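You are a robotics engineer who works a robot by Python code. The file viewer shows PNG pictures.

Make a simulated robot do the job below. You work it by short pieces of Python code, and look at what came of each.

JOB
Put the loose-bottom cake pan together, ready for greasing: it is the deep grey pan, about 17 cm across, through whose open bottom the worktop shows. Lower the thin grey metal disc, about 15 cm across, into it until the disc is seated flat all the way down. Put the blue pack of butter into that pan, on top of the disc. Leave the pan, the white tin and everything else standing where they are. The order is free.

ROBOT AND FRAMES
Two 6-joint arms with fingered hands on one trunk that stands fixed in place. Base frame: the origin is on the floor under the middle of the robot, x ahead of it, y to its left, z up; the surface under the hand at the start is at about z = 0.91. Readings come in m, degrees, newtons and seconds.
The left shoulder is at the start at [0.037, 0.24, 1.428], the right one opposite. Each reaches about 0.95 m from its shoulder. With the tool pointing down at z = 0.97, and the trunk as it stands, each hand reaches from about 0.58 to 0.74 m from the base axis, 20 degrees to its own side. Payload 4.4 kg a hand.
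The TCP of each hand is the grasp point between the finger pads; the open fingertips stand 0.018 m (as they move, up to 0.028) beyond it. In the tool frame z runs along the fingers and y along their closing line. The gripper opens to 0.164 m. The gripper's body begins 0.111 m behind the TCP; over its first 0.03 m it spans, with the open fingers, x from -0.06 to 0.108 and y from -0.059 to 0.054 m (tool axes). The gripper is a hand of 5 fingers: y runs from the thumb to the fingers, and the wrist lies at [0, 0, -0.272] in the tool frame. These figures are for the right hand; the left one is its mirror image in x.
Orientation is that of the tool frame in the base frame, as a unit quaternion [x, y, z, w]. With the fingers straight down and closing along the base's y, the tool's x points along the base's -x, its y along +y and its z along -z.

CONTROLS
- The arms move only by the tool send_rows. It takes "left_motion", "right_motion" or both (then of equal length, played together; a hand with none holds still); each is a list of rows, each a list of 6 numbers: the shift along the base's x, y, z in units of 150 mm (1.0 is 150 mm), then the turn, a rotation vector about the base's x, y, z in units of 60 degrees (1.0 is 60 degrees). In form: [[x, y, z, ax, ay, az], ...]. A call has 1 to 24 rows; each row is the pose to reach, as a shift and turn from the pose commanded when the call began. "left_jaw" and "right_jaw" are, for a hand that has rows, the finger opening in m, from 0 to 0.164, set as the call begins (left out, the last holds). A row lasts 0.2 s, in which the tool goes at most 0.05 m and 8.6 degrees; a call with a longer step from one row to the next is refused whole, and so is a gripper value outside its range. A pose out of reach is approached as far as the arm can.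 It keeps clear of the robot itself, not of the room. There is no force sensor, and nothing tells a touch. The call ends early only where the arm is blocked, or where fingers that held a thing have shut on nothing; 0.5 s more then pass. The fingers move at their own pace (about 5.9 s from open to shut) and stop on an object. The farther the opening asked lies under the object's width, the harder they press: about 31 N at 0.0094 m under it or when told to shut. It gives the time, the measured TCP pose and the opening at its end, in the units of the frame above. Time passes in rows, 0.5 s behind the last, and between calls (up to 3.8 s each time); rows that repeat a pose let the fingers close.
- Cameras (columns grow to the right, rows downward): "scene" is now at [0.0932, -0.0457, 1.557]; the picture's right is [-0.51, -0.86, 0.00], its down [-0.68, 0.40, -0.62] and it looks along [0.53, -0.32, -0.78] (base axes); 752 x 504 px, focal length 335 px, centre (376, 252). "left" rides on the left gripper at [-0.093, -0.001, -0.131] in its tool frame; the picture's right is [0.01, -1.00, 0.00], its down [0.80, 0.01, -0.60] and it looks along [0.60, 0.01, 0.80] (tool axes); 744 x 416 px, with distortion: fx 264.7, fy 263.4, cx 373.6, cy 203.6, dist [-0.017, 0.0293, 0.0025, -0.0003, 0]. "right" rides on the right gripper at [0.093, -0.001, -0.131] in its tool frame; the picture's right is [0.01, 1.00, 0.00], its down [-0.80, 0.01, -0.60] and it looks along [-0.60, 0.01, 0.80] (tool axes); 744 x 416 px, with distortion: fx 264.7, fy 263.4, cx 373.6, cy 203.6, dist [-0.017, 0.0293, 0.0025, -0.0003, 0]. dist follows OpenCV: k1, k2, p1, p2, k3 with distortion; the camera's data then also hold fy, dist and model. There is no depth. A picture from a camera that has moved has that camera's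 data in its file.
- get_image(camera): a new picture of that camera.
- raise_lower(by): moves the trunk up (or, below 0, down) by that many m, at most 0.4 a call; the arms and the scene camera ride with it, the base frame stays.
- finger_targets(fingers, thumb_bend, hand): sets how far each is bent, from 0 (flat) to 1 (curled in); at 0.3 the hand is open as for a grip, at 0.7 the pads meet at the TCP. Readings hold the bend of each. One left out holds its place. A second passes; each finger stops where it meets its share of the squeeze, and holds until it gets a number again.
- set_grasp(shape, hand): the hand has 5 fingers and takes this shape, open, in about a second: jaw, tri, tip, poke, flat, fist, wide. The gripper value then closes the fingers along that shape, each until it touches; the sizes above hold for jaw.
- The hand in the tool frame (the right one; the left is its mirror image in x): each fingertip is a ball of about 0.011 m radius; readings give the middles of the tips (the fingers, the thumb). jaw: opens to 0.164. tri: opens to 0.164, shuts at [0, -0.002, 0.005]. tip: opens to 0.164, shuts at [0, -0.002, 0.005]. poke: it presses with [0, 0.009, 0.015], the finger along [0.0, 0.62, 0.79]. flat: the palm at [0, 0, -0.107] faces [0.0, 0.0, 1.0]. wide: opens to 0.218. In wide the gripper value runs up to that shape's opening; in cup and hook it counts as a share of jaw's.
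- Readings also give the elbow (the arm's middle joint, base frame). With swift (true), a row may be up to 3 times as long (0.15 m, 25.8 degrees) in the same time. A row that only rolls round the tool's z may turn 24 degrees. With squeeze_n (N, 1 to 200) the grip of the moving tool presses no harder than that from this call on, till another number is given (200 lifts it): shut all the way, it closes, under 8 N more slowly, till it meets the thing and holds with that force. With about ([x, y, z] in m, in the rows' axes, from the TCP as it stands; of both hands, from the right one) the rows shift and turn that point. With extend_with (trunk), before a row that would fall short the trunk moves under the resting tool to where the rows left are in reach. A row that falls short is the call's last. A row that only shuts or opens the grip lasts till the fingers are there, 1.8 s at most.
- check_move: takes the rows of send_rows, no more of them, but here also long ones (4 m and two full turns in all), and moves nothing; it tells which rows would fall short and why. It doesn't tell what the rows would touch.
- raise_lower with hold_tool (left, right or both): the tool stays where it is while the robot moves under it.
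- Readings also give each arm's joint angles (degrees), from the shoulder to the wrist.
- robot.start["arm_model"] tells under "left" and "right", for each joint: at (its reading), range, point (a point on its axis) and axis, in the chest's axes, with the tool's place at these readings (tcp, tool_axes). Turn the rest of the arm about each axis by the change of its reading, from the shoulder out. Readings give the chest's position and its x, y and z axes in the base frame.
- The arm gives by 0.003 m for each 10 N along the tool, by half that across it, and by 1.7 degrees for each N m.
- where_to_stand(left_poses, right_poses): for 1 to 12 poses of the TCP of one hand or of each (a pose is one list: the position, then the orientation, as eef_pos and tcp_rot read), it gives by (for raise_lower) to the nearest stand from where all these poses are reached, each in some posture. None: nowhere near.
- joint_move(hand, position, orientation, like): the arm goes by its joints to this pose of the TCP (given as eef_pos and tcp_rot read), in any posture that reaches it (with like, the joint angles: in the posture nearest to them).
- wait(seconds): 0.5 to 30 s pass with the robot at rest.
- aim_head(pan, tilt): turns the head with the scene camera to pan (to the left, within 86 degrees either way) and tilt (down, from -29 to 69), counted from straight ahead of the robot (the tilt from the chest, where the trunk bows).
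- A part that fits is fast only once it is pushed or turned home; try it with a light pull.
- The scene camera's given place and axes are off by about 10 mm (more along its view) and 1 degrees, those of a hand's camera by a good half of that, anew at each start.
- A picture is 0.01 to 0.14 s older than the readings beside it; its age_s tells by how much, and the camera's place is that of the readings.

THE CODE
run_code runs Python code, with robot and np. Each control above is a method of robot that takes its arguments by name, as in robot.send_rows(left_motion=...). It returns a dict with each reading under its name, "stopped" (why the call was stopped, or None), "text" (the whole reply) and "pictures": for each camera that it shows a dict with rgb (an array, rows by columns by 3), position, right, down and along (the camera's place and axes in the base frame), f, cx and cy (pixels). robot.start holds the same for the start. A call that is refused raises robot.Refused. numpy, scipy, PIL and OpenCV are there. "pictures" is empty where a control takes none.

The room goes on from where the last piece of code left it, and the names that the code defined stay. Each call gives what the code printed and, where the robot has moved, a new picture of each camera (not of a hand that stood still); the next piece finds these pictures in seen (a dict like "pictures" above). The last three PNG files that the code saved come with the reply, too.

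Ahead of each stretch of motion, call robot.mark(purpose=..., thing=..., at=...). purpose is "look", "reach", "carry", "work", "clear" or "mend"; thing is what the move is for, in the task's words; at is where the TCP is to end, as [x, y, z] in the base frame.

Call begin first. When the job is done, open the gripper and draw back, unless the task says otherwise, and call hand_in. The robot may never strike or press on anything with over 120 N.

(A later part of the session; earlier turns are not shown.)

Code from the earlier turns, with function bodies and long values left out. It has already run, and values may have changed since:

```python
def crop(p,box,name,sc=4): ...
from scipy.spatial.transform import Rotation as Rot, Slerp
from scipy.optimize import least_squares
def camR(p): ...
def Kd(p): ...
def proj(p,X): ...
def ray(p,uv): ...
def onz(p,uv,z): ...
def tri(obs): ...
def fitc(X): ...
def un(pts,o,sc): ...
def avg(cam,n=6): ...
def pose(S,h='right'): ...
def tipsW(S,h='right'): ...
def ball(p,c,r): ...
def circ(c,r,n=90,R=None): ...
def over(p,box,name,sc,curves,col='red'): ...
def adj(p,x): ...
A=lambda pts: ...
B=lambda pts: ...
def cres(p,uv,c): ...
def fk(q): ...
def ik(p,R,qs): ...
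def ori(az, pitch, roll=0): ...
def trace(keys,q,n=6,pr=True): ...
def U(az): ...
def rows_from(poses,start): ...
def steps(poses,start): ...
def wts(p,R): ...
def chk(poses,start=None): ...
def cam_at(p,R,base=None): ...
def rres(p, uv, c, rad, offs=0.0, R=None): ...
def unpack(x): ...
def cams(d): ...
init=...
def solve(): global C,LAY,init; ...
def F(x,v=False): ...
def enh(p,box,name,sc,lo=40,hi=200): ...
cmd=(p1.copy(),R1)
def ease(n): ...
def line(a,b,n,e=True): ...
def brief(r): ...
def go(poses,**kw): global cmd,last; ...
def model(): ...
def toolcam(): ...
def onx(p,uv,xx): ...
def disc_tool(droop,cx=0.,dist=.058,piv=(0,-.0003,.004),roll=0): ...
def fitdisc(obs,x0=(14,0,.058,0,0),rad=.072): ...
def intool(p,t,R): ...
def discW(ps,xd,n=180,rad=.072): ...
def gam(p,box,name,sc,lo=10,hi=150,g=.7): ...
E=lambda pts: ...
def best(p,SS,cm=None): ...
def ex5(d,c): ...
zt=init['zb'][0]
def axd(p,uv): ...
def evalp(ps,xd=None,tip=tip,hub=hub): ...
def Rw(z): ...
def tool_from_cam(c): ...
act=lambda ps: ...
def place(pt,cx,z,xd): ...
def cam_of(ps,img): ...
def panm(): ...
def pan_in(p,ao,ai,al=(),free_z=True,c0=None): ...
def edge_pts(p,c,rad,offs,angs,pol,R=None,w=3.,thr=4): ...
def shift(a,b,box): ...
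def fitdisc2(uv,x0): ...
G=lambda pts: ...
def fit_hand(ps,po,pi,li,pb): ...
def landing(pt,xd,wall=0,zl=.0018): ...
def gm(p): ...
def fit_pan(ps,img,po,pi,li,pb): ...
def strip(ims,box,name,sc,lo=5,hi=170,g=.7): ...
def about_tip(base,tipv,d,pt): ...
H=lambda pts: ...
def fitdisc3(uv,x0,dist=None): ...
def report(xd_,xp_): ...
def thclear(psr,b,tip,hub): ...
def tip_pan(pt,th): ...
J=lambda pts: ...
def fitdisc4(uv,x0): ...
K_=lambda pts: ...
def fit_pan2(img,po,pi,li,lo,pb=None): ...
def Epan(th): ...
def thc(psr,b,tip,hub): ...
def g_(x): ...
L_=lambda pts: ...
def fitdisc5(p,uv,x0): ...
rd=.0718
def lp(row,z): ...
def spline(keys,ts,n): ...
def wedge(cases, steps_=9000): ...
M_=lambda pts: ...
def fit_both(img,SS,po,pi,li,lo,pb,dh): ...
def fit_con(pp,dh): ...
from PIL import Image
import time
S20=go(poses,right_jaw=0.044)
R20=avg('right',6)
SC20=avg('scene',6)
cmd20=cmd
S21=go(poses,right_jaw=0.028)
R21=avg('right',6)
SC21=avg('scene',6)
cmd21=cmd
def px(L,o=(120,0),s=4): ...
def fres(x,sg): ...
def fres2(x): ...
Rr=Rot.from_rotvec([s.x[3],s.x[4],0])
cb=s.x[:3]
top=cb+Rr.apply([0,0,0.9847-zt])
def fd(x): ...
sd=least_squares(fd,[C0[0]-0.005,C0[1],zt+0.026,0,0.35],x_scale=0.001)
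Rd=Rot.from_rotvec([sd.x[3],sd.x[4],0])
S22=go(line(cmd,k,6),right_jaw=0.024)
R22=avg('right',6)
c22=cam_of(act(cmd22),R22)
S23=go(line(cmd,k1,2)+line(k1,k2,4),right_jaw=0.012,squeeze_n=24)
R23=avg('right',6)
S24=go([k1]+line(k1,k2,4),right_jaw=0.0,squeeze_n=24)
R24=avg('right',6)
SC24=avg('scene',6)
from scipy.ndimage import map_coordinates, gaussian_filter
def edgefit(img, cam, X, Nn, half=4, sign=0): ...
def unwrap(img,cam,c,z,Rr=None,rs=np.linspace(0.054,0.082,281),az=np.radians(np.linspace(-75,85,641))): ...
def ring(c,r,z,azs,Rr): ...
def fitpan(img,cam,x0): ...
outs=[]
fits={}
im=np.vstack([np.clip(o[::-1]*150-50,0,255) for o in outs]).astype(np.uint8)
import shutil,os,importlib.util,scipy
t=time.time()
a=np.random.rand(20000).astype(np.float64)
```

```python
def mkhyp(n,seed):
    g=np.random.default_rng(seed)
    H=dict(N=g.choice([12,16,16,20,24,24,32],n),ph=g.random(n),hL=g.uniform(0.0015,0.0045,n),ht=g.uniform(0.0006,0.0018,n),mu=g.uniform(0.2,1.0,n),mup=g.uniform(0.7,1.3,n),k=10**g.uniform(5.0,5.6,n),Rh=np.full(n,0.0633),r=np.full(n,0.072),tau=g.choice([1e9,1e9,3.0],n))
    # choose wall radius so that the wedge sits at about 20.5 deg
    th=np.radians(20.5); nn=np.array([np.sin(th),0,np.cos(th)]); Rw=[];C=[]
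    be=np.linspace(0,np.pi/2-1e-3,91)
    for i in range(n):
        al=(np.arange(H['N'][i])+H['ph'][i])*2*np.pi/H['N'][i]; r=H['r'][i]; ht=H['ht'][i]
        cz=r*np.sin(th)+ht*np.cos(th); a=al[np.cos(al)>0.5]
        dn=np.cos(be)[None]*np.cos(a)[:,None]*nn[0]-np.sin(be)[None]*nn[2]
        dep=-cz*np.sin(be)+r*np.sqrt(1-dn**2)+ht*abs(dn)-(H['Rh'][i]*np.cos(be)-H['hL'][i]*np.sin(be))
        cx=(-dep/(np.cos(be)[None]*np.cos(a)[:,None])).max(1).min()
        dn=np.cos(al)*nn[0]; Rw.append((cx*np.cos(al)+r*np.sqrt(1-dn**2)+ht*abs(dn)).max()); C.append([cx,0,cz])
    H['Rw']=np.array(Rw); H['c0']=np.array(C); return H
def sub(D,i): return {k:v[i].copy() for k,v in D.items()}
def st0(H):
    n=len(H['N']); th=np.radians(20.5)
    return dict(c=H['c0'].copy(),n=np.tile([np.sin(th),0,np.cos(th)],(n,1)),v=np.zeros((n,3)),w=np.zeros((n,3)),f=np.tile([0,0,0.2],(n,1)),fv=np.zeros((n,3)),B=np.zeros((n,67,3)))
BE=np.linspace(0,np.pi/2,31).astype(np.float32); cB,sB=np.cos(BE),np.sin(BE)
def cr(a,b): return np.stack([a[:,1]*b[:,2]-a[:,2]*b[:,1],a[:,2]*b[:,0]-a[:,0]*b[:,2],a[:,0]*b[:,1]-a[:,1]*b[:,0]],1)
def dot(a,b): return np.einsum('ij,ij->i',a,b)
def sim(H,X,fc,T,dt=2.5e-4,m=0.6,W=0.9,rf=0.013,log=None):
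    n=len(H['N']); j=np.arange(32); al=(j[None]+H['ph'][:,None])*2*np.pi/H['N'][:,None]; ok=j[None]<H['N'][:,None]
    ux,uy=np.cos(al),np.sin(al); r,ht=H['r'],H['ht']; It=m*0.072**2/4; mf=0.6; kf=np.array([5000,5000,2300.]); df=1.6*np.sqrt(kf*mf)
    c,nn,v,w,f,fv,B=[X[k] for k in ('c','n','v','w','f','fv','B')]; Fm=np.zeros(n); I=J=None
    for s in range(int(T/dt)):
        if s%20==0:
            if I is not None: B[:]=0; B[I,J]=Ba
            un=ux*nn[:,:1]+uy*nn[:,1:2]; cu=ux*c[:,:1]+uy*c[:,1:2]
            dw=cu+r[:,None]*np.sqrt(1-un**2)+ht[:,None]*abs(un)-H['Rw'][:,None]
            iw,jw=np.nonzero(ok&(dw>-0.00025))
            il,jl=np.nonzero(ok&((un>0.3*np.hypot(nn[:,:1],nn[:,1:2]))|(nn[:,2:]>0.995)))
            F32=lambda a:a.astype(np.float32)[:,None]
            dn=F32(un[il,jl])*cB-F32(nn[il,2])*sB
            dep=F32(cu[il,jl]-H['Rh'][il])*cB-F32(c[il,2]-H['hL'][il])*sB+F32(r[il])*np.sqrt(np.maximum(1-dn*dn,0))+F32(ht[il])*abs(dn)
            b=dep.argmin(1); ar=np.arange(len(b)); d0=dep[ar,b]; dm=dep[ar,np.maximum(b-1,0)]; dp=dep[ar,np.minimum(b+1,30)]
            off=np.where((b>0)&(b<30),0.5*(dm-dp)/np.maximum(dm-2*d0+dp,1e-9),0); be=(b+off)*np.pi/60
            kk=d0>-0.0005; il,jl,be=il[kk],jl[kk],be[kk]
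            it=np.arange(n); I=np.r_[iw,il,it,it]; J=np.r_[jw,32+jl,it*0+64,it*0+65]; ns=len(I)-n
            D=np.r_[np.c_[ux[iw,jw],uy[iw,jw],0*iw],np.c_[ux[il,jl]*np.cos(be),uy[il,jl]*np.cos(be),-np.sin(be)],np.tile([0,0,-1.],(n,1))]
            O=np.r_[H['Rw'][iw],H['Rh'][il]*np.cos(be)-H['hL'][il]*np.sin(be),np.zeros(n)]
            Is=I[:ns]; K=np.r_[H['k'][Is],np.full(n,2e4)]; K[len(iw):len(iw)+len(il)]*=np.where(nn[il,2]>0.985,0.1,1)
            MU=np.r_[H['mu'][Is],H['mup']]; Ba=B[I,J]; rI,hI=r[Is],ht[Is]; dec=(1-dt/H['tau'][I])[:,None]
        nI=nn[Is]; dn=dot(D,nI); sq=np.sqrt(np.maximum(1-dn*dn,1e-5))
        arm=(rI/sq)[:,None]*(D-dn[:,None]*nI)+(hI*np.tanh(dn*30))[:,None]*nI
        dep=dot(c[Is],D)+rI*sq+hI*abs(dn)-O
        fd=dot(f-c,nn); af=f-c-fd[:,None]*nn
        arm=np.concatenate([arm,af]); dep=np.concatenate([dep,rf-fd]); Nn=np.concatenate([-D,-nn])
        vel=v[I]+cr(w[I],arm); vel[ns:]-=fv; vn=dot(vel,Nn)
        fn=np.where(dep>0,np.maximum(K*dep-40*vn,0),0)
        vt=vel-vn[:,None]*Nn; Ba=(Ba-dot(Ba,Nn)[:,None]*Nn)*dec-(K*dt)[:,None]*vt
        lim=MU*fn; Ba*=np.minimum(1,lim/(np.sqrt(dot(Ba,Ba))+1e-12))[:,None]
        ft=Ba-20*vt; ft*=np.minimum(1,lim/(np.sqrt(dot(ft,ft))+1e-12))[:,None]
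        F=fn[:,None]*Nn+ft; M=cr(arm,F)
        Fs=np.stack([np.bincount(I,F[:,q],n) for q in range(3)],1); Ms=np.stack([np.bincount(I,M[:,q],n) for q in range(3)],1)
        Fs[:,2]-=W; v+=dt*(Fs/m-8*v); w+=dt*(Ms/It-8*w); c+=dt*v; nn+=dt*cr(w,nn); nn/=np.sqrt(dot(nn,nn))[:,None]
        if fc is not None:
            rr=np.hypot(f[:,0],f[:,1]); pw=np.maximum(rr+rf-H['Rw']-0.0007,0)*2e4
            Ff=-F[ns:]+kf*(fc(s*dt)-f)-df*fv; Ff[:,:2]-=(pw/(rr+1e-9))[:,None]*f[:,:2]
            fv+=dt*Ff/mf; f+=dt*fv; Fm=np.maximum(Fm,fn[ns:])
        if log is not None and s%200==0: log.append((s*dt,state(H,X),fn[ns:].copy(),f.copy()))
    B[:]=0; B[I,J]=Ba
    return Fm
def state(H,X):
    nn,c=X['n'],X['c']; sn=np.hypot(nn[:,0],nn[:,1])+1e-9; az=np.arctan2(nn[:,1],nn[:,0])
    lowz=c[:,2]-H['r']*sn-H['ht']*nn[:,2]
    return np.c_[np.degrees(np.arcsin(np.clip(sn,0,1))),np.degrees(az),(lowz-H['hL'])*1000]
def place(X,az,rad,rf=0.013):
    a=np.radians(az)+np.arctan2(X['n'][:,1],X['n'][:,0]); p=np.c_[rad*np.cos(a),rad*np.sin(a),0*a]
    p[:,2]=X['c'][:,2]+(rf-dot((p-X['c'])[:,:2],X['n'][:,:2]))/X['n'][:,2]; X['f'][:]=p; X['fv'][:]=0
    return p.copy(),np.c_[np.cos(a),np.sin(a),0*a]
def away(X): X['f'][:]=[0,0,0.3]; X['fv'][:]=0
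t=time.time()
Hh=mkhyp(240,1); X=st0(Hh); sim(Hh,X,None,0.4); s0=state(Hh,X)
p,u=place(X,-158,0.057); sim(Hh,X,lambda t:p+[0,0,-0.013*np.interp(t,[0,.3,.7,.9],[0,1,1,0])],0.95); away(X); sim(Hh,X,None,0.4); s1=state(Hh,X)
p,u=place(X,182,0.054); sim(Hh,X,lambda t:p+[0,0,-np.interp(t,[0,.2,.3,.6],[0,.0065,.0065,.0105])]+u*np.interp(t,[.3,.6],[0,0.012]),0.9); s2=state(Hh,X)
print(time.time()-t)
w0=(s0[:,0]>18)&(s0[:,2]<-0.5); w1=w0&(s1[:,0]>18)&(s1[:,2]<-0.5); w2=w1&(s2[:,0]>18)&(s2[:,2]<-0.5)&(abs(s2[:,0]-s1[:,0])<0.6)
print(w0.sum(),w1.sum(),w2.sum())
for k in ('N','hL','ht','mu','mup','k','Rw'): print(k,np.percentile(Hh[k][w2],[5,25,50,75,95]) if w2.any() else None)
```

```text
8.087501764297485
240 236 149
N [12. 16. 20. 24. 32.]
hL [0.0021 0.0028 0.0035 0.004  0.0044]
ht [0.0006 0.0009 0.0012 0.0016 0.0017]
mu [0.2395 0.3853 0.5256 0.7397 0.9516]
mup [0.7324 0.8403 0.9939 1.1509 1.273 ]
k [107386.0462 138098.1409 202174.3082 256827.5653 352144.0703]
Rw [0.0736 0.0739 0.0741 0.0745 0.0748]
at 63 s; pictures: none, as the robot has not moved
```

```python
idx=np.nonzero(w2)[0]; H2=sub(Hh,idx); X2=sub(X,idx); away(X2); sim(H2,X2,None,0.6); print(np.percentile(state(H2,X2),[5,50,95],axis=0))
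def trial(az,rad,dep,dd,dm,fin=True,HH=None,XX=None):
    HH=HH or H2; X=sub(XX or X2,slice(None))
    a0=np.arctan2(X['n'][:,1],X['n'][:,0])
    p,u=place(X,az,rad); dv=np.c_[np.cos(a0+np.radians(dd)),np.sin(a0+np.radians(dd)),0*a0]
    Fm=sim(HH,X,lambda t:p+[0,0,-dep*np.interp(t,[0,.7],[0,1])]+dv*np.interp(t,[.7,1.3],[0,dm]),1.5 if dm else 1.0); sa=state(HH,X)
    p1=X['f'].copy(); pe=p+[0,0,-dep]+dv*dm
    sim(HH,X,lambda t:pe+[0,0,(dep+0.02)*min(t/0.5,1)],0.7); sb=state(HH,X)
    okk=(sb[:,2]>-0.5)|(sb[:,0]<15)
    return okk,Fm,sa,sb
t=time.time()
for az,dep in [(180,0.035),(60,0.015),(75,0.015),(90,0.015),(105,0.015),(120,0.015),(140,0.015),(60,0.028),(75,0.028),(90,0.028),(105,0.028)]:
    okk,Fm,sa,sb=trial(az,0.059,dep,0,0)
    print(az,dep,'ok %.2f'%okk.mean(),'F',np.median(Fm).round(0),'pressed',np.percentile(sa,[25,75],axis=0).round(1).T.tolist(),'after',np.percentile(sb,[25,75],axis=0).round(1).T.tolist())
print(time.time()-t)
```

```text
[[19.0914 -3.6453 -4.2268]
 [20.117  -0.4421 -3.1682]
 [20.4169  0.5271 -1.7327]]
180 0.035 ok 0.00 F 66.0 pressed [[19.0, 19.7], [-1.6, 0.5], [-3.6, -2.4]] after [[19.2, 19.8], [-1.6, 0.5], [-3.6, -2.4]]
60 0.015 ok 0.35 F 20.0 pressed [[15.5, 20.4], [10.7, 58.4], [-3.2, -0.1]] after [[0.4, 20.0], [0.1, 35.8], [-3.3, -0.0]]
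75 0.015 ok 0.58 F 17.0 pressed [[11.6, 20.2], [24.0, 77.1], [-2.4, -0.0]] after [[0.1, 19.9], [-26.0, 51.1], [-2.8, 0.1]]
90 0.015 ok 0.58 F 17.0 pressed [[0.5, 20.2], [0.3, 70.1], [-2.7, -0.0]] after [[0.2, 19.9], [-0.6, 46.3], [-2.9, 0.1]]
105 0.015 ok 0.27 F 25.0 pressed [[13.8, 20.2], [0.4, 29.2], [-3.2, -0.0]] after [[9.4, 20.1], [-0.5, 7.9], [-3.3, -0.0]]
120 0.015 ok 0.13 F 27.0 pressed [[19.3, 20.1], [0.2, 4.3], [-3.5, -1.8]] after [[19.0, 20.1], [-0.2, 2.6], [-3.5, -1.8]]
140 0.015 ok 0.05 F 28.0 pressed [[19.3, 20.1], [-0.4, 1.5], [-3.6, -2.3]] after [[19.3, 20.1], [-0.6, 1.3], [-3.5, -2.3]]
code79:21: RuntimeWarning: overflow encountered in multiply
  def cr(a,b): return np.stack([a[:,1]*b[:,2]-a[:,2]*b[:,1],a[:,2]*b[:,0]-a[:,0]*b[:,2],a[:,0]*b[:,1]-a[:,1]*b[:,0]],1)
code79:21: RuntimeWarning: invalid value encountered in subtract
  def cr(a,b): return np.stack([a[:,1]*b[:,2]-a[:,2]*b[:,1],a[:,2]*b[:,0]-a[:,0]*b[:,2],a[:,0]*b[:,1]-a[:,1]*b[:,0]],1)
60 0.028 ok 0.52 F nan pressed [[nan, nan], [nan, nan], [nan, nan]] after [[nan, nan], [nan, nan], [nan, nan]]
75 0.028 ok 0.80 F 31.0 pressed [[11.6, 15.8], [71.8, 77.3], [-0.4, -0.1]] after [[0.1, 12.8], [-32.3, 85.4], [-0.0, 0.1]]
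90 0.028 ok 0.77 F 21.0 pressed [[7.4, 17.0], [83.0, 91.8], [-0.5, -0.0]] after [[0.1, 12.3], [-17.8, 92.6], [-0.0, 0.1]]
105 0.028 ok 0.52 F 34.0 pressed [[0.4, 19.9], [2.5, 104.6], [-3.1, -0.0]] after [[0.2, 19.9], [-0.0, 82.5], [-3.1, 0.0]]
37.65596532821655
at 63 s; pictures: none, as the robot has not moved
```

```python
import warnings; warnings.filterwarnings('ignore')
t=time.time()
res={}
for az,rad,dep,dd,dm in [(82,0.059,0.02,0,0),(82,0.055,0.02,0,0),(82,0.051,0.02,0,0),(82,0.061,0.02,0,0),(82,0.059,0.04,0,0)]+[(82,0.057,0.02,d,0.006) for d in range(0,360,45)]:
    okk,Fm,sa,sb=trial(az,rad,dep,dd,dm); res[(az,rad,dep,dd,dm)]=(okk,Fm,sa,sb)
    print(az,rad,dep,dd,dm,'ok %.2f'%okk.mean(),'flat %.2f'%(sb[:,0]<2).mean(),'F',np.nanpercentile(Fm,[25,50,75]).round(0),'pressed',np.nanpercentile(sa,[25,75],axis=0).round(1).T.tolist())
print(time.time()-t)
okk=res[(82,0.059,0.02,0,0)][0]
for k in ('N','hL','ht','mu','mup','k','tau'): print(k,np.percentile(H2[k][okk],[10,50,90]),np.percentile(H2[k][~okk],[10,50,90]))
```

```text
82 0.059 0.02 0 0 ok 0.74 flat 0.60 F [12. 17. 27.] pressed [[9.9, 19.5], [70.6, 84.1], [-0.6, -0.0]]
82 0.055 0.02 0 0 ok 0.45 flat 0.39 F [16. 27. 34.] pressed [[11.5, 20.4], [8.2, 81.8], [-2.9, -0.0]]
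82 0.051 0.02 0 0 ok 0.28 flat 0.23 F [25. 32. 37.] pressed [[15.3, 20.2], [1.6, 75.4], [-3.3, -0.3]]
82 0.061 0.02 0 0 ok 0.77 flat 0.63 F [11. 14. 25.] pressed [[10.6, 16.3], [74.9, 83.5], [-0.2, -0.0]]
82 0.059 0.04 0 0 ok 0.86 flat 0.70 F [48. 50. 51.] pressed [[9.4, 13.6], [80.0, 85.2], [-0.6, -0.1]]
82 0.057 0.02 0 0.006 ok 0.65 flat 0.54 F [14. 21. 31.] pressed [[7.4, 20.1], [36.1, 84.6], [-2.3, -0.0]]
82 0.057 0.02 45 0.006 ok 0.67 flat 0.54 F [13. 21. 31.] pressed [[0.2, 20.0], [40.8, 80.3], [-2.0, -0.0]]
82 0.057 0.02 90 0.006 ok 0.71 flat 0.58 F [13. 21. 31.] pressed [[0.2, 19.8], [59.3, 84.7], [-1.2, -0.0]]
82 0.057 0.02 135 0.006 ok 0.80 flat 0.66 F [13. 21. 31.] pressed [[0.2, 15.4], [77.8, 87.5], [-0.1, -0.0]]
82 0.057 0.02 180 0.006 ok 0.77 flat 0.62 F [15. 21. 33.] pressed [[8.2, 19.3], [71.9, 81.6], [-0.3, -0.0]]
82 0.057 0.02 225 0.006 ok 0.73 flat 0.58 F [15. 21. 32.] pressed [[10.0, 19.1], [75.1, 84.8], [-2.2, -0.0]]
82 0.057 0.02 270 0.006 ok 0.71 flat 0.56 F [16. 21. 31.] pressed [[10.1, 19.1], [63.9, 85.7], [-2.2, -0.0]]
82 0.057 0.02 315 0.006 ok 0.68 flat 0.55 F [15. 21. 31.] pressed [[10.0, 19.5], [54.8, 84.6], [-2.4, -0.0]]
53.39182090759277
N [12. 20. 24.] [12. 20. 32.]
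hL [0.0024 0.0035 0.0043] [0.0023 0.0035 0.0041]
ht [0.0007 0.0012 0.0017] [0.0008 0.0011 0.0016]
mu [0.3197 0.5092 0.8898] [0.2427 0.6455 0.9505]
mup [0.741  0.9886 1.2545] [0.7885 1.0136 1.241 ]
k [110487.071  186198.9924 336571.6173] [116467.819  221789.0793 326363.1064]
tau [3.e+00 1.e+09 1.e+09] [3.e+00 1.e+09 1.e+09]
at 63 s; pictures: none, as the robot has not moved
```

```python
def box(ps,z):
    L=[]
    for a,b in [((-0.06,-0.059),(0.06,-0.059)),((0.06,-0.059),(0.06,0.054)),((0.06,0.054),(-0.06,0.054)),((-0.06,0.054),(-0.06,-0.059))]:
        L+= [np.r_[np.array(a)+(np.array(b)-a)*t,z] for t in np.linspace(0,1,25)]
    return ps[0]+ps[1].apply(L)
s24=adj(SC24,init['xs']); s20=adj(SC20,init['xs'])
over(gm(s24),(430,90,550,220),'s.png',8,[box(pose(S24),-0.111),box(pose(S24),-0.141)])
over(gm(s20),(410,70,530,200),'s2.png',8,[box(pose(S20),-0.111),box(pose(S20),-0.141)])
for rl in (10,-10):
    print(rl, ori(-147,90,rl).apply([0,0,-1]), ori(-147,84,0).apply([0,0,-1]))
Cn=np.array([0.5940,-0.5520])
lf=np.array([-0.043,0.036,0.008])
for az,pit,rl in [(-147,90,0),(-147,84,7),(-147,84,-7),(-147,84,12),(-147,84,-12),(-147,82,15),(-147,82,-15)]:
    R=ori(az,pit,rl)
    for z in (0.952,0.915):
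        p=np.r_[Cn+0.062*U(84)[:2],z]-R.apply(lf)
        q,e=ik(p,R,np.array([30,45,0,50,44,-97,140.]))
        print(az,pit,rl,z,p.round(3),q.round(0),round(e,4))
```

```text
10 [0. 0. 1.] [0.0877 0.0569 0.9945]
-10 [0. 0. 1.] [0.0877 0.0569 0.9945]
Traceback (most recent call last):
  File "code82", line 18, in <module>
    q,e=ik(p,R,np.array([30,45,0,50,44,-97,140.]))
        ~~^^^^^^^^^^^^^^^^^^^^^^^^^^^^^^^^^^^^^^^^
  File "code6", line 16, in ik
    s=least_squares(g,np.clip(np.array(qs)[idx],RG[idx,0]+.01,RG[idx,1]-.01),bounds=(RG[idx,0],RG[idx,1]),x_scale=50)
                              ~~~~~~~~~~~~^^^^^
IndexError: index 7 is out of bounds for axis 0 with size 7
at 63 s; pictures: s.png, s2.png
```

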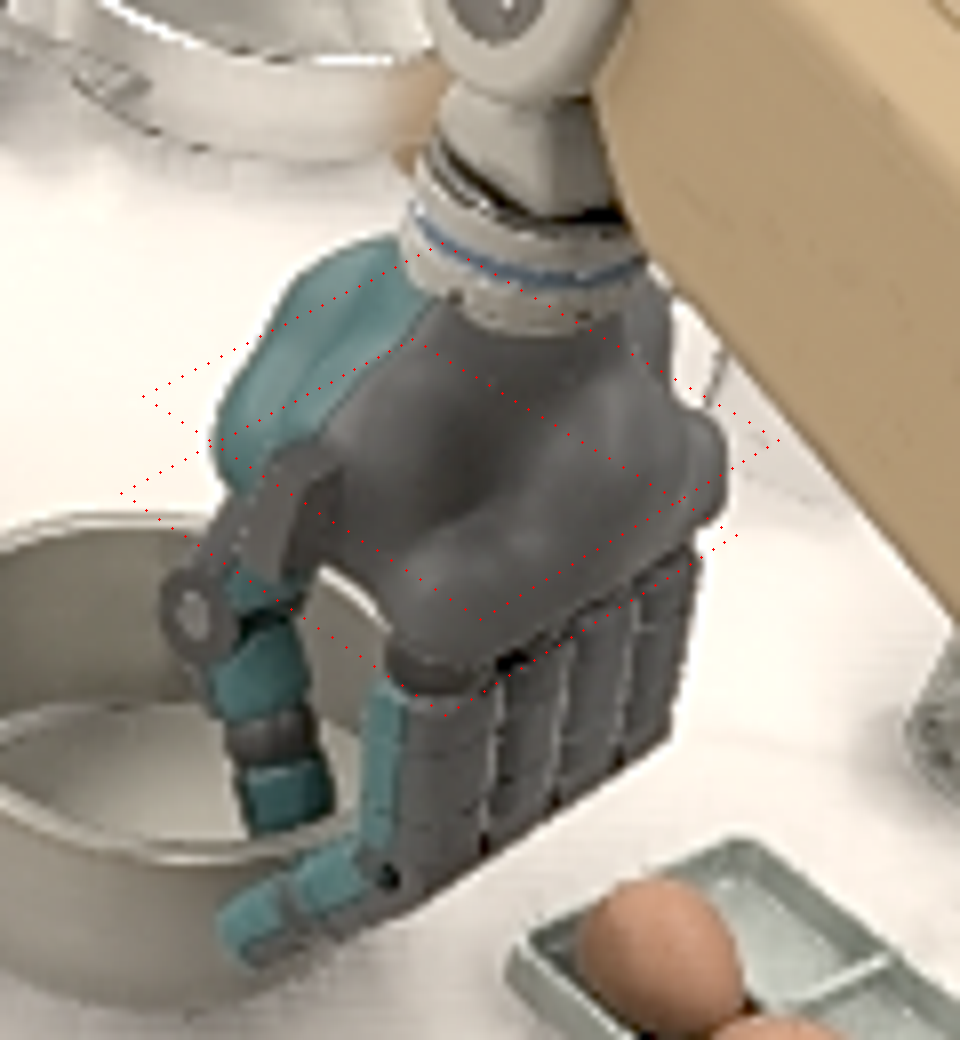

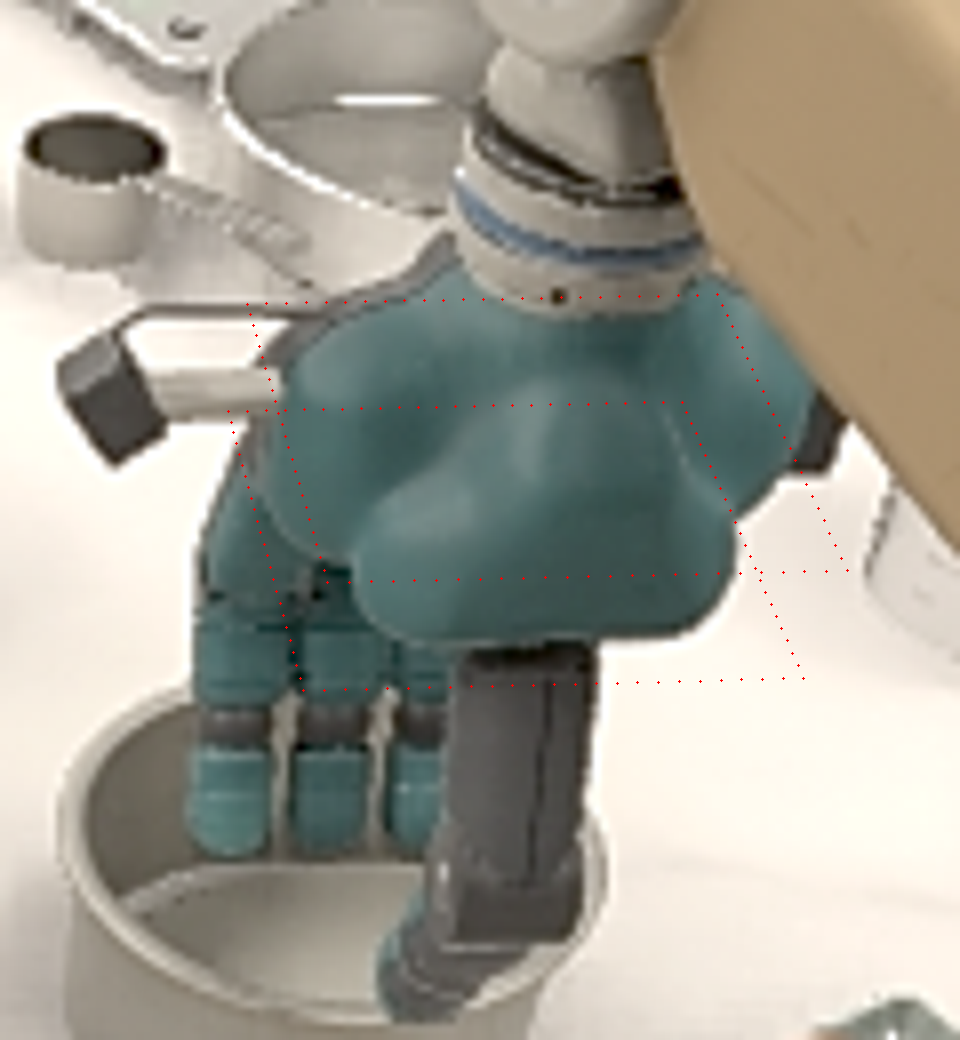

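```python
idx=np.array([0,1,3,4,5,6])
print(fk(np.array([25.8,47.3,0,67.3,44.7,-97.3,162.2]))[0])
def ori2(az,pit,lean): return ori(az,pit)*Rot.from_euler('y',lean,degrees=True)
print(ori2(-147,90,10).apply([-1,0,0]),ori2(-147,90,10).apply([0,0,-1]),ori2(-147,96,0).apply([0,0,-1]),ori2(-147,96,0).apply([0,1,0]))
for az,pit,rl in [(-147,90,0),(-147,96,7),(-147,96,12),(-147,94,14),(-147,98,15),(-147,90,16)]:
    R_=ori2(az,pit,rl)
    for z in (1.03,0.952,0.915):
        p_=np.r_[Cn+0.062*U(84)[:2],z]-R_.apply(lf)
        q_,e_=ik(p_,R_,np.array([30,45,0,50,44,-97,140.]))
        print(az,pit,rl,z,p_.round(3),q_.round(0),round(e_,4))
```

```text
[ 0.5149 -0.5595  0.9792]
[-0.5364  0.8259 -0.1736] [-0.0946  0.1456  0.9848] [-0.0877 -0.0569  0.9945] [-0.8341 -0.5417 -0.1045]
-147 90 0 1.03 [ 0.654 -0.507  1.038] [ 65.  36.   0.  15.  24. -87. 127.] 0.0
-147 90 0 0.952 [ 0.654 -0.507  0.96 ] [ 61.  34.   0.  10.  25. -76. 126.] 0.0133
-147 90 0 0.915 [ 0.654 -0.507  0.923] [ 59.  32.   0.  10.  25. -72. 126.] 0.0221
-147 96 7 1.03 [ 0.652 -0.507  1.047] [ 46.  38.   0.  52.  31. -94. 138.] 0.0
-147 96 7 0.952 [ 0.652 -0.507  0.969] [ 45.  35.   0.  42.  28. -83. 135.] 0.0
-147 96 7 0.915 [ 0.652 -0.507  0.932] [ 46.  33.   0.  34.  28. -77. 132.] 0.0
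-147 96 12 1.03 [ 0.651 -0.506  1.05 ] [ 43.  38.   0.  60.  27. -94. 141.] 0.0
-147 96 12 0.952 [ 0.651 -0.506  0.972] [ 40.  34.   0.  52.  25. -84. 139.] 0.0
-147 96 12 0.915 [ 0.651 -0.506  0.935] [ 41.  32.   0.  46.  24. -78. 138.] 0.0
-147 94 14 1.03 [ 0.651 -0.505  1.051] [ 43.  36.   0.  61.  23. -95. 141.] 0.0
-147 94 14 0.952 [ 0.651 -0.505  0.973] [ 41.  33.   0.  53.  21. -85. 140.] 0.0
-147 94 14 0.915 [ 0.651 -0.505  0.936] [ 41.  31.   0.  47.  20. -79. 139.] 0.0
-147 98 15 1.03 [ 0.65  -0.505  1.054] [ 39.  38.   0.  66.  27. -93. 144.] 0.0
-147 98 15 0.952 [ 0.65  -0.505  0.976] [ 37.  34.   0.  59.  24. -83. 142.] 0.0
-147 98 15 0.915 [ 0.65  -0.505  0.939] [ 36.  32.   0.  54.  23. -78. 140.] 0.0
-147 90 16 1.03 [ 0.652 -0.504  1.05 ] [ 44.  34.   0.  59.  17. -97. 141.] 0.0
-147 90 16 0.952 [ 0.652 -0.504  0.972] [ 42.  30.   0.  51.  15. -86. 140.] 0.0
-147 90 16 0.915 [ 0.652 -0.504  0.935] [ 43.  29.   0.  45.  14. -80. 139.] 0.0
at 63 s; pictures: none, as the robot has not moved
```

```python
def sim4(H,X,fc,T,offs,dt=2e-4,m=0.6,W=0.9,rf=0.0125,log=None):
    n=len(H['N']); j=np.arange(32); al=(j[None]+H['ph'][:,None])*2*np.pi/H['N'][:,None]; ok=j[None]<H['N'][:,None]; nf=len(offs)
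    ux,uy=np.cos(al),np.sin(al); r,ht=H['r'],H['ht']; It=m*0.072**2/4; mf=0.6; kf=np.array([5000,5000,2800.]); df=1.6*np.sqrt(kf*mf)
    if X['B'].shape[1]<70: X['B']=np.concatenate([X['B'],np.zeros((n,3,3))],1)
    c,nn,v,w,f,fv,B=[X[k] for k in ('c','n','v','w','f','fv','B')]; Fm=np.zeros(n); I=J=None
    it=np.arange(n); If=np.tile(it,nf); Of=np.repeat(offs,n,0)
    for s in range(int(T/dt)):
        if s%20==0:
            if I is not None: B[:]=0; B[I,J]=Ba
            un=ux*nn[:,:1]+uy*nn[:,1:2]; cu=ux*c[:,:1]+uy*c[:,1:2]
            dw=cu+r[:,None]*np.sqrt(1-un**2)+ht[:,None]*abs(un)-H['Rw'][:,None]
            iw,jw=np.nonzero(ok&(dw>-0.0003))
            il,jl=np.nonzero(ok&((un>0.3*np.hypot(nn[:,:1],nn[:,1:2]))|(nn[:,2:]>0.995)))
            F32=lambda a:a.astype(np.float32)[:,None]
            dn=F32(un[il,jl])*cB-F32(nn[il,2])*sB
            dep=F32(cu[il,jl]-H['Rh'][il])*cB-F32(c[il,2]-H['hL'][il])*sB+F32(r[il])*np.sqrt(np.maximum(1-dn*dn,0))+F32(ht[il])*abs(dn)
            b=dep.argmin(1); ar=np.arange(len(b)); d0=dep[ar,b]; dm=dep[ar,np.maximum(b-1,0)]; dp=dep[ar,np.minimum(b+1,30)]
            off=np.where((b>0)&(b<30),0.5*(dm-dp)/np.maximum(dm-2*d0+dp,1e-9),0); be=(b+off)*np.pi/60
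            kk=d0>-0.0008; il,jl,be=il[kk],jl[kk],be[kk]
            I=np.r_[iw,il,it,If]; J=np.r_[jw,32+jl,it*0+64,65+np.repeat(np.arange(nf),n)]; ns=len(I)-n*nf
            D=np.r_[np.c_[ux[iw,jw],uy[iw,jw],0*iw],np.c_[ux[il,jl]*np.cos(be),uy[il,jl]*np.cos(be),-np.sin(be)],np.tile([0,0,-1.],(n,1))]
            O=np.r_[H['Rw'][iw],H['Rh'][il]*np.cos(be)-H['hL'][il]*np.sin(be),np.zeros(n)]
            Is=I[:ns]; K=np.r_[H['k'][Is],np.full(n*nf,2e4)]; K[len(iw):len(iw)+len(il)]*=np.where(nn[il,2]>0.985,0.1,1)
            MU=np.r_[H['mu'][Is],H['mup'][If]]; Ba=B[I,J]; rI,hI=r[Is],ht[Is]; dec=(1-dt/H['tau'][I])[:,None]
        nI=nn[Is]; dn=dot(D,nI); sq=np.sqrt(np.maximum(1-dn*dn,1e-5))
        arm=(rI/sq)[:,None]*(D-dn[:,None]*nI)+(hI*np.tanh(dn*30))[:,None]*nI
        dep=dot(c[Is],D)+rI*sq+hI*abs(dn)-O
        ff=f[If]+Of-c[If]; nF=nn[If]; fd=dot(ff,nF); af=ff-fd[:,None]*nF
        arm=np.concatenate([arm,af]); dep=np.concatenate([dep,rf-fd]); Nn=np.concatenate([-D,-nF])
        vel=v[I]+cr(w[I],arm); vel[ns:]-=fv[If]; vn=dot(vel,Nn)
        fn=np.where(dep>0,np.maximum(K*dep-40*vn,0),0)
        vt=vel-vn[:,None]*Nn; Ba=(Ba-dot(Ba,Nn)[:,None]*Nn)*dec-(K*dt)[:,None]*vt
        lim=MU*fn; Ba*=np.minimum(1,lim/(np.sqrt(dot(Ba,Ba))+1e-12))[:,None]
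        ft=Ba-20*vt; ft*=np.minimum(1,lim/(np.sqrt(dot(ft,ft))+1e-12))[:,None]
        F=fn[:,None]*Nn+ft; M=cr(arm,F)
        Fs=np.stack([np.bincount(I,F[:,q],n) for q in range(3)],1); Ms=np.stack([np.bincount(I,M[:,q],n) for q in range(3)],1)
        Fs[:,2]-=W; v+=dt*(Fs/m-8*v); w+=dt*(Ms/It-8*w); c+=dt*v; nn+=dt*cr(w,nn); nn/=np.sqrt(dot(nn,nn))[:,None]
        rr=np.hypot(f[:,0],f[:,1]); pw=np.maximum(rr+rf-H['Rw']-0.0007,0)*2e4
        Fd=F[ns:].reshape(nf,n,3).sum(0); Ff=-Fd+kf*(fc(s*dt)-f)-df*fv; Ff[:,:2]-=(pw/(rr+1e-9))[:,None]*f[:,:2]
        fv+=dt*Ff/mf; f+=dt*fv; Fm=np.maximum(Fm,-Fd[:,2])
        if log is not None and s%250==0: log.append(np.c_[state(H,X),-Fd[:,2],np.hypot(Fd[:,0],Fd[:,1])])
    B[:]=0; B[I,J]=Ba
    return Fm
def trial4(az,rad,haz,pit,lean,dep,dd=135,dm=0.0,single=False):
    X=sub(X2,slice(None)); R_=ori2(haz,pit,lean); offs=R_.apply([[0.0287*i,0,0] for i in range(1 if single else 4)])
    p,u=place(X,az,rad,0.0125); dv=U(dd); lg=[]
    Fm=sim4(H2,X,lambda t:p+(np.array([0,0,-dep])+dv*dm)*min(t/1.2,1),1.4,offs,log=lg); sa=state(H2,X)
    pe=p+[0,0,-dep]+dv*dm
    sim4(H2,X,lambda t:pe+[0,0,(dep+0.02)*min(t/0.5,1)],0.7,offs); sb=state(H2,X)
    okk=(sb[:,2]>-0.5)|(sb[:,0]<15)
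    print(az,rad,haz,pit,lean,dep,dd,dm,'ok %.2f'%okk.mean(),'flat %.2f'%(sb[:,0]<2).mean(),'F',np.nanpercentile(Fm,[25,50,75]).round(0),'pressed',np.nanpercentile(sa,[25,75],axis=0).round(1).T.tolist())
    return okk,np.array(lg),sb
t=time.time(); r4={}
for c_ in [(80,0.061,-150,94,14,0.02),(80,0.061,-150,94,20,0.02),(90,0.061,-145,94,14,0.02),(90,0.061,-138,94,14,0.02),(72,0.061,-157,94,14,0.02),(80,0.061,-148,94,14,0.02,150,0.006),(80,0.061,-148,94,14,0.02,165,0.012),(86,0.061,-142,94,14,0.02,160,0.006),(80,0.061,-148,94,8,0.02,150,0.006)]:
    r4[c_]=trial4(*c_)
print(time.time()-t)
```

```text
80 0.061 -150 94 14 0.02 135 0.0 ok 0.79 flat 0.61 F [14. 18. 34.] pressed [[0.9, 17.2], [69.7, 77.5], [-0.2, -0.0]]
80 0.061 -150 94 20 0.02 135 0.0 ok 0.79 flat 0.61 F [14. 17. 30.] pressed [[0.5, 15.6], [71.3, 79.8], [-0.2, -0.0]]
90 0.061 -145 94 14 0.02 135 0.0 ok 0.74 flat 0.60 F [11. 17. 31.] pressed [[0.2, 18.1], [16.1, 85.1], [-0.9, -0.0]]
90 0.061 -138 94 14 0.02 135 0.0 ok 0.74 flat 0.60 F [11. 17. 31.] pressed [[0.3, 18.0], [24.4, 85.9], [-0.9, -0.0]]
72 0.061 -157 94 14 0.02 135 0.0 ok 0.78 flat 0.60 F [20. 23. 36.] pressed [[13.1, 18.1], [62.2, 68.6], [-0.3, -0.0]]
80 0.061 -148 94 14 0.02 150 0.006 ok 0.93 flat 0.73 F [13. 17. 30.] pressed [[0.3, 20.5], [68.4, 83.4], [-0.1, -0.0]]
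80 0.061 -148 94 14 0.02 165 0.012 ok 0.89 flat 0.68 F [13. 15. 22.] pressed [[0.4, 20.5], [69.6, 86.6], [-0.1, -0.0]]
86 0.061 -142 94 14 0.02 160 0.006 ok 0.93 flat 0.72 F [10. 16. 28.] pressed [[0.2, 19.6], [66.5, 90.4], [-0.0, -0.0]]
80 0.061 -148 94 8 0.02 150 0.006 ok 0.91 flat 0.68 F [14. 20. 33.] pressed [[0.3, 22.7], [48.5, 82.6], [-0.1, -0.0]]
75.49815487861633
at 63 s; pictures: none, as the robot has not moved
```

```python
print('eggs',onz(c22,[(520,30),(620,62)],0.94).round(3),'tray',onz(c22,[(438,72),(700,124)],0.935).round(3))
eggs=onz(c22,[(520,30),(620,62)],0.94)
def handpts(j):
    yt=0.011+j/2; L=[]
    for x in (0.043,0.0143,-0.0143,-0.043):
        a=np.array([x,yt,0.0075,0.0115]); b=np.array([x,yt+0.055-j*0.12,-0.036,0.0145]); c=np.array([x,0.04,-0.1,0.018])
        L+=[a+(b-a)*t for t in np.linspace(0,1,6)]+[b+(c-b)*t for t in np.linspace(0.25,1,4)]
    a=np.array([0,-0.0135-j/2,0.004,0.0145]); b=np.array([0,-0.058-j*0.35,-0.045,0.021]); c=np.array([0,-0.04,-0.11,0.02])
    L+=[a+(b-a)*t for t in np.linspace(0,1,6)]+[b+(c-b)*t for t in np.linspace(0.25,1,4)]
    L+=[np.array([x,y,-0.131,0.02]) for x,y in [(-0.03,-0.039),(0.03,-0.039),(-0.04,-0.01),(-0.044,0.034),(0.044,0.034),(0.093,0)]]
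    return np.array(L)
def clear(ps,j,C=None):
    C=Cn if C is None else C
    h=handpts(j); W_=ps[0]+ps[1].apply(h[:,:3]); rr=np.hypot(*(W_[:,:2]-C).T); z=W_[:,2]
    dw=np.hypot(np.maximum(abs(rr-0.0762)-0.0018,0),np.maximum(z-0.987,0))-h[:,3]; db=np.hypot(rr-0.0805,z-0.986)-0.0036-h[:,3]
    dp=np.minimum(dw,db)
    dt_=np.hypot(np.maximum(np.hypot(W_[:,0]-0.698,W_[:,1]+0.379)-0.042,0),np.maximum(z-1.04,0))-h[:,3]
    de=np.min([np.linalg.norm(W_-e,axis=1)-0.03-h[:,3] for e in eggs],0)
    return dict(index=dp[:10].min(),little=dp[30:40].min(),lit_up=dp[32:40].min(),thumb=dp[40:50].min(),pan=dp.min(),tin=dt_.min(),egg=de.min(),table=(z-h[:,3]).min()-zt)
def pc(ps,j,C=None): print(ps[0].round(4),{k:round(float(v)*1000) for k,v in clear(ps,j,C).items()})
jw=0.052; lf=np.array([-0.043,0.011+jw/2,0.0075]); RA=ori2(-147,94,13)
def at_l(rad,az,z,R=None,C=None):
    R=RA if R is None else R; C=Cn if C is None else C
    return (np.r_[C+rad*U(az)[:2],z]-R.apply(lf),R)
kA=(cmd[0]+np.array([0,0,0.013]),cmd[1])
kB=(np.array([0.523,-0.558,1.026]),ori2(-169,90,1))
kC=(np.array([0.585,-0.535,1.048]),ori2(-158,92,7))
kD=at_l(0.053,86,1.008); kE=at_l(0.055,83,0.956)
posesA=line(cmd,kA,4)+spline([kA,kB,kC,kD,kE],[0,3.5,6.5,9.7,14],14)
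print(steps(posesA,cmd),chk(posesA,cmd))
for i,ps in enumerate(posesA): pc(ps,min(jw,0.028*(0.2*(i+1))))
pc(at_l(0.061,83,0.946),jw); pc(at_l(0.062,88,0.929),jw)
```

```text
eggs [[ 0.456 -0.647  0.94 ]
 [ 0.395 -0.642  0.94 ]] tray [[ 0.49  -0.619  0.935]
 [ 0.316 -0.617  0.935]]
(np.float64(0.028801031475640795), np.float64(4.197480650958353)) every row is in reach
right fingertips at the last pose, as now bent (base frame): [[0.666, -0.555, 0.978], [0.651, -0.531, 0.971], [0.637, -0.508, 0.965], [0.622, -0.484, 0.958], [0.662, -0.506, 0.976]]
[ 0.5192 -0.5598  0.9695] {'index': 8, 'little': 11, 'lit_up': 24, 'thumb': 1, 'pan': 0, 'tin': 146, 'egg': 22, 'table': 39}
[ 0.5192 -0.5598  0.9735] {'index': 10, 'little': 14, 'lit_up': 26, 'thumb': 4, 'pan': 3, 'tin': 145, 'egg': 24, 'table': 43}
[ 0.5192 -0.5598  0.9775] {'index': 12, 'little': 15, 'lit_up': 28, 'thumb': 7, 'pan': 6, 'tin': 143, 'egg': 25, 'table': 47}
[ 0.5192 -0.5598  0.98  ] {'index': 13, 'little': 16, 'lit_up': 31, 'thumb': 9, 'pan': 7, 'tin': 142, 'egg': 25, 'table': 50}
[ 0.5195 -0.5597  0.9955] {'index': 11, 'little': 15, 'lit_up': 36, 'thumb': 13, 'pan': 5, 'tin': 140, 'egg': 36, 'table': 65}
[ 0.5205 -0.5592  1.0093] {'index': 17, 'little': 20, 'lit_up': 44, 'thumb': 21, 'pan': 12, 'tin': 137, 'egg': 45, 'table': 79}
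[ 0.522  -0.5585  1.021 ] {'index': 25, 'little': 28, 'lit_up': 52, 'thumb': 32, 'pan': 20, 'tin': 135, 'egg': 54, 'table': 90}
[ 0.5269 -0.5565  1.0309] {'index': 31, 'little': 33, 'lit_up': 57, 'thumb': 44, 'pan': 27, 'tin': 130, 'egg': 64, 'table': 99}
[ 0.5471 -0.5488  1.0405] {'index': 34, 'little': 32, 'lit_up': 54, 'thumb': 62, 'pan': 30, 'tin': 112, 'egg': 85, 'table': 107}
[ 0.5735 -0.5391  1.047 ] {'index': 46, 'little': 33, 'lit_up': 50, 'thumb': 57, 'pan': 33, 'tin': 92, 'egg': 108, 'table': 111}
[ 0.5964 -0.5311  1.0472] {'index': 57, 'little': 34, 'lit_up': 47, 'thumb': 47, 'pan': 34, 'tin': 76, 'egg': 125, 'table': 110}
[ 0.6224 -0.5225  1.0418] {'index': 57, 'little': 32, 'lit_up': 43, 'thumb': 36, 'pan': 32, 'tin': 59, 'egg': 136, 'table': 102}
[ 0.6435 -0.5155  1.0336] {'index': 43, 'little': 24, 'lit_up': 37, 'thumb': 32, 'pan': 24, 'tin': 44, 'egg': 144, 'table': 92}
[ 0.65   -0.5132  1.025 ] {'index': 32, 'little': 17, 'lit_up': 31, 'thumb': 29, 'pan': 17, 'tin': 35, 'egg': 142, 'table': 83}
[ 0.6511 -0.5125  1.0151] {'index': 24, 'little': 11, 'lit_up': 23, 'thumb': 22, 'pan': 11, 'tin': 29, 'egg': 138, 'table': 73}
[ 0.6519 -0.5121  1.0035] {'index': 15, 'little': 8, 'lit_up': 16, 'thumb': 16, 'pan': 8, 'tin': 24, 'egg': 132, 'table': 61}
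[ 0.6524 -0.5118  0.9902] {'index': 9, 'little': 8, 'lit_up': 13, 'thumb': 12, 'pan': 8, 'tin': 22, 'egg': 126, 'table': 48}
[ 0.6526 -0.5117  0.9755] {'index': 9, 'little': 7, 'lit_up': 7, 'thumb': 14, 'pan': 7, 'tin': 22, 'egg': 120, 'table': 33}
[ 0.6533 -0.5057  0.9655] {'index': 10, 'little': 2, 'lit_up': 2, 'thumb': 22, 'pan': 2, 'tin': 16, 'egg': 120, 'table': 23}
[ 0.648  -0.5043  0.9485] {'index': 15, 'little': -5, 'lit_up': -5, 'thumb': 19, 'pan': -5, 'tin': 14, 'egg': 112, 'table': 6}
at 63 s; pictures: scene
```

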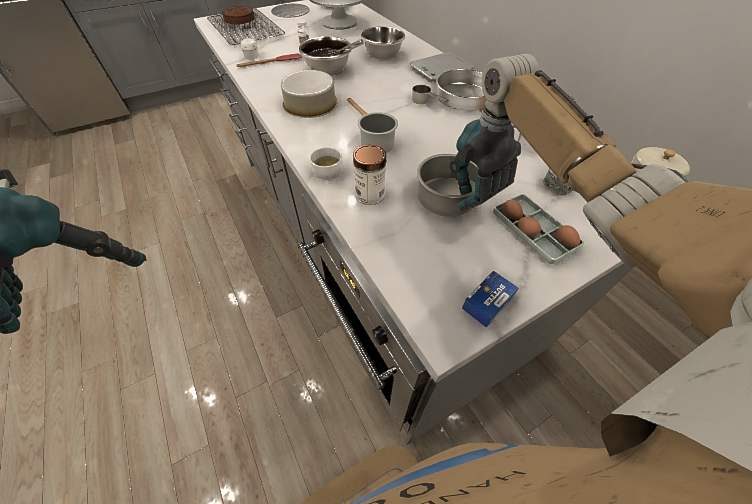

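```python
RA=ori2(-141,93,12)
kD=at_l(0.053,90,1.008); kE=at_l(0.055,86,0.956)
pc(at_l(0.061,84,0.946),jw); pc(at_l(0.062,89,0.929),jw)
posesA=line(cmd,kA,5)+spline([kA,kB,kC,kD,kE],[0,3.5,6.5,9.7,14],14)
cl=[clear(ps,jw) for ps in posesA[6:]]
mn={k:round(min(c[k] for c in cl)*1000) for k in cl[0]}; print(mn)
txt=chk(posesA,cmd); print(txt)
if mn['pan']>=4 and mn['tin']>15 and txt.startswith('every row'):
    robot.mark(purpose='mend',thing='thin grey metal disc',at=[float(x) for x in kE[0]])
    S25=go(posesA,right_jaw=jw,squeeze_n=200)
    R25=avg('right',6); SC25=avg('scene',6); cmd25=cmd
    print(tipsW(S25))
    c25=cam_of(act(cmd25),R25)
    over(gm(c25),(240,60,640,360),'r.png',4,[circ(top,0.0838,120,Rr),circ(top,0.0768,120,Rr),circ(cb+Rr.apply([0,0,0.0024]),0.074,120,Rr),circ(sd.x[:3],rd,120,Rd)])
    strip([SC21,SC25],(350,100,510,230),'s.png',5,5,230,0.8)
```

```text
[ 0.6539 -0.5001  0.9642] {'index': 4, 'little': 2, 'lit_up': 7, 'thumb': 26, 'pan': 2, 'tin': 5, 'egg': 123, 'table': 23}
[ 0.6486 -0.4988  0.9472] {'index': 9, 'little': -1, 'lit_up': -1, 'thumb': 23, 'pan': -1, 'tin': 3, 'egg': 116, 'table': 6}
{'index': 6, 'little': 8, 'lit_up': 10, 'thumb': 14, 'pan': 6, 'tin': 10, 'egg': 40, 'table': 33}
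every row is in reach
right fingertips at the last pose, as now bent (base frame): [[0.669, -0.547, 0.976], [0.652, -0.525, 0.97], [0.635, -0.504, 0.964], [0.617, -0.481, 0.958], [0.66, -0.499, 0.975]]
at 63 s; pictures: scene
```

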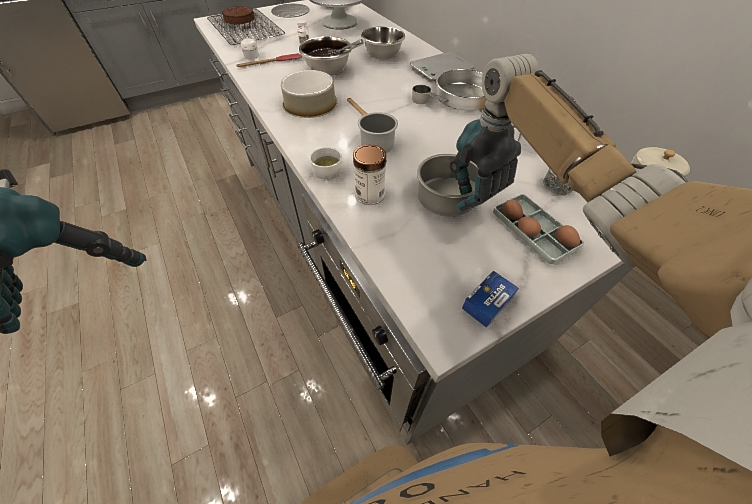

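```python
def intoolpt(img,cm,uv,x):
    ps=act(cm); cam=cam_of(ps,img); d=ps[1].inv().apply(ray(cam,uv)); o=ps[1].inv().apply(np.array(cam['position'])-ps[0])
    return (o+d*((x-o[0])/d[:,0])[:,None]).round(4)
print(intoolpt(R21,cmd21,[(206,234),(160,243),(252,228)],0.015))
print(intoolpt(R20,cmd20,[(191,236),(141,250),(238,230)],0.015))
print(intoolpt(R21,cmd21,[(581,140),(533,141),(631,150)],0.057), intoolpt(R20,cmd20,[(597,143)],0.057))
for jw in (0.036,0.042):
  lf=np.array([-0.043,0.011+jw/2,0.0075])
  for o in [(-141,93,12),(-142,96,11),(-143,95,10),(-144,97,10),(-144,94,10)]:
    RA=ori2(*o); print(jw,o)
    cl=[clear(at_l(0.055,86,z),jw) for z in np.linspace(1.0,0.956,12)]; print('  way in',{k:round(min(c[k] for c in cl)*1000) for k in cl[0]})
    pc(at_l(0.061,84,0.946),jw); pc(at_l(0.062,89,0.929),jw)
```

```text
[[ 0.015  -0.0635 -0.0536]
 [ 0.015  -0.0776 -0.0583]
 [ 0.015  -0.0473 -0.05  ]]
[[ 0.015  -0.0685 -0.0547]
 [ 0.015  -0.0818 -0.0617]
 [ 0.015  -0.0523 -0.0512]]
[[ 0.057   0.0588 -0.0563]
 [ 0.057   0.0445 -0.0575]
 [ 0.057   0.0678 -0.0625]] [[ 0.057   0.062  -0.0582]]
0.036 (-141, 93, 12)
  way in {'index': 6, 'little': 8, 'lit_up': 10, 'thumb': -1, 'pan': -1, 'tin': 19, 'egg': 119, 'table': 33}
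[ 0.6477 -0.5051  0.9638] {'index': 4, 'little': 2, 'lit_up': 7, 'thumb': 10, 'pan': 2, 'tin': 13, 'egg': 121, 'table': 23}
[ 0.6424 -0.5038  0.9468] {'index': 9, 'little': -1, 'lit_up': -1, 'thumb': 7, 'pan': -1, 'tin': 12, 'egg': 114, 'table': 6}
0.036 (-142, 96, 11)
  way in {'index': 7, 'little': 8, 'lit_up': 8, 'thumb': -3, 'pan': -3, 'tin': 24, 'egg': 115, 'table': 33}
[ 0.6469 -0.5067  0.9645] {'index': 5, 'little': 2, 'lit_up': 6, 'thumb': 9, 'pan': 2, 'tin': 18, 'egg': 118, 'table': 23}
[ 0.6416 -0.5054  0.9475] {'index': 11, 'little': -1, 'lit_up': -1, 'thumb': 6, 'pan': -1, 'tin': 17, 'egg': 110, 'table': 6}
0.036 (-143, 95, 10)
  way in {'index': 7, 'little': 8, 'lit_up': 9, 'thumb': -3, 'pan': -3, 'tin': 25, 'egg': 116, 'table': 33}
[ 0.6471 -0.5075  0.9633] {'index': 6, 'little': 2, 'lit_up': 6, 'thumb': 8, 'pan': 2, 'tin': 19, 'egg': 118, 'table': 23}
[ 0.6418 -0.5062  0.9463] {'index': 11, 'little': -1, 'lit_up': -1, 'thumb': 5, 'pan': -1, 'tin': 18, 'egg': 110, 'table': 6}
0.036 (-144, 97, 10)
  way in {'index': 9, 'little': 7, 'lit_up': 7, 'thumb': -5, 'pan': -5, 'tin': 28, 'egg': 114, 'table': 33}
[ 0.6463 -0.5087  0.9643] {'index': 7, 'little': 2, 'lit_up': 5, 'thumb': 7, 'pan': 2, 'tin': 22, 'egg': 116, 'table': 23}
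[ 0.641  -0.5074  0.9473] {'index': 13, 'little': -2, 'lit_up': -2, 'thumb': 4, 'pan': -2, 'tin': 22, 'egg': 108, 'table': 6}
0.036 (-144, 94, 10)
  way in {'index': 8, 'little': 8, 'lit_up': 8, 'thumb': -4, 'pan': -4, 'tin': 26, 'egg': 117, 'table': 33}
[ 0.6471 -0.5081  0.9628] {'index': 7, 'little': 2, 'lit_up': 6, 'thumb': 8, 'pan': 2, 'tin': 20, 'egg': 119, 'table': 23}
[ 0.6418 -0.5068  0.9458] {'index': 12, 'little': -1, 'lit_up': -1, 'thumb': 5, 'pan': -1, 'tin': 19, 'egg': 111, 'table': 6}
0.042 (-141, 93, 12)
  way in {'index': 6, 'little': 8, 'lit_up': 10, 'thumb': 5, 'pan': 5, 'tin': 16, 'egg': 120, 'table': 33}
[ 0.65   -0.5032  0.9639] {'index': 4, 'little': 2, 'lit_up': 7, 'thumb': 16, 'pan': 2, 'tin': 10, 'egg': 122, 'table': 23}
[ 0.6447 -0.5019  0.9469] {'index': 9, 'little': -1, 'lit_up': -1, 'thumb': 13, 'pan': -1, 'tin': 9, 'egg': 114, 'table': 6}
0.042 (-142, 96, 11)
  way in {'index': 7, 'little': 8, 'lit_up': 9, 'thumb': 3, 'pan': 3, 'tin': 20, 'egg': 116, 'table': 33}
[ 0.6493 -0.5049  0.9648] {'index': 5, 'little': 2, 'lit_up': 6, 'thumb': 15, 'pan': 2, 'tin': 14, 'egg': 118, 'table': 23}
[ 0.644  -0.5036  0.9478] {'index': 11, 'little': -1, 'lit_up': -1, 'thumb': 12, 'pan': -1, 'tin': 13, 'egg': 111, 'table': 6}
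0.042 (-143, 95, 10)
  way in {'index': 7, 'little': 8, 'lit_up': 9, 'thumb': 3, 'pan': 3, 'tin': 22, 'egg': 117, 'table': 33}
[ 0.6495 -0.5057  0.9636] {'index': 6, 'little': 2, 'lit_up': 6, 'thumb': 14, 'pan': 2, 'tin': 16, 'egg': 119, 'table': 23}
[ 0.6442 -0.5044  0.9466] {'index': 11, 'little': 0, 'lit_up': 0, 'thumb': 11, 'pan': 0, 'tin': 15, 'egg': 111, 'table': 6}
0.042 (-144, 97, 10)
  way in {'index': 9, 'little': 7, 'lit_up': 7, 'thumb': 1, 'pan': 1, 'tin': 25, 'egg': 114, 'table': 33}
[ 0.6487 -0.5069  0.9646] {'index': 7, 'little': 2, 'lit_up': 5, 'thumb': 13, 'pan': 2, 'tin': 19, 'egg': 117, 'table': 23}
[ 0.6434 -0.5056  0.9476] {'index': 13, 'little': -1, 'lit_up': -1, 'thumb': 10, 'pan': -1, 'tin': 18, 'egg': 108, 'table': 6}
0.042 (-144, 94, 10)
  way in {'index': 8, 'little': 8, 'lit_up': 9, 'thumb': 2, 'pan': 2, 'tin': 23, 'egg': 118, 'table': 33}
[ 0.6495 -0.5064  0.963 ] {'index': 7, 'little': 2, 'lit_up': 6, 'thumb': 14, 'pan': 2, 'tin': 17, 'egg': 120, 'table': 23}
[ 0.6442 -0.5051  0.946 ] {'index': 12, 'little': -1, 'lit_up': -1, 'thumb': 11, 'pan': -1, 'tin': 16, 'egg': 111, 'table': 6}
at 63 s; pictures: none, as the robot has not moved
```

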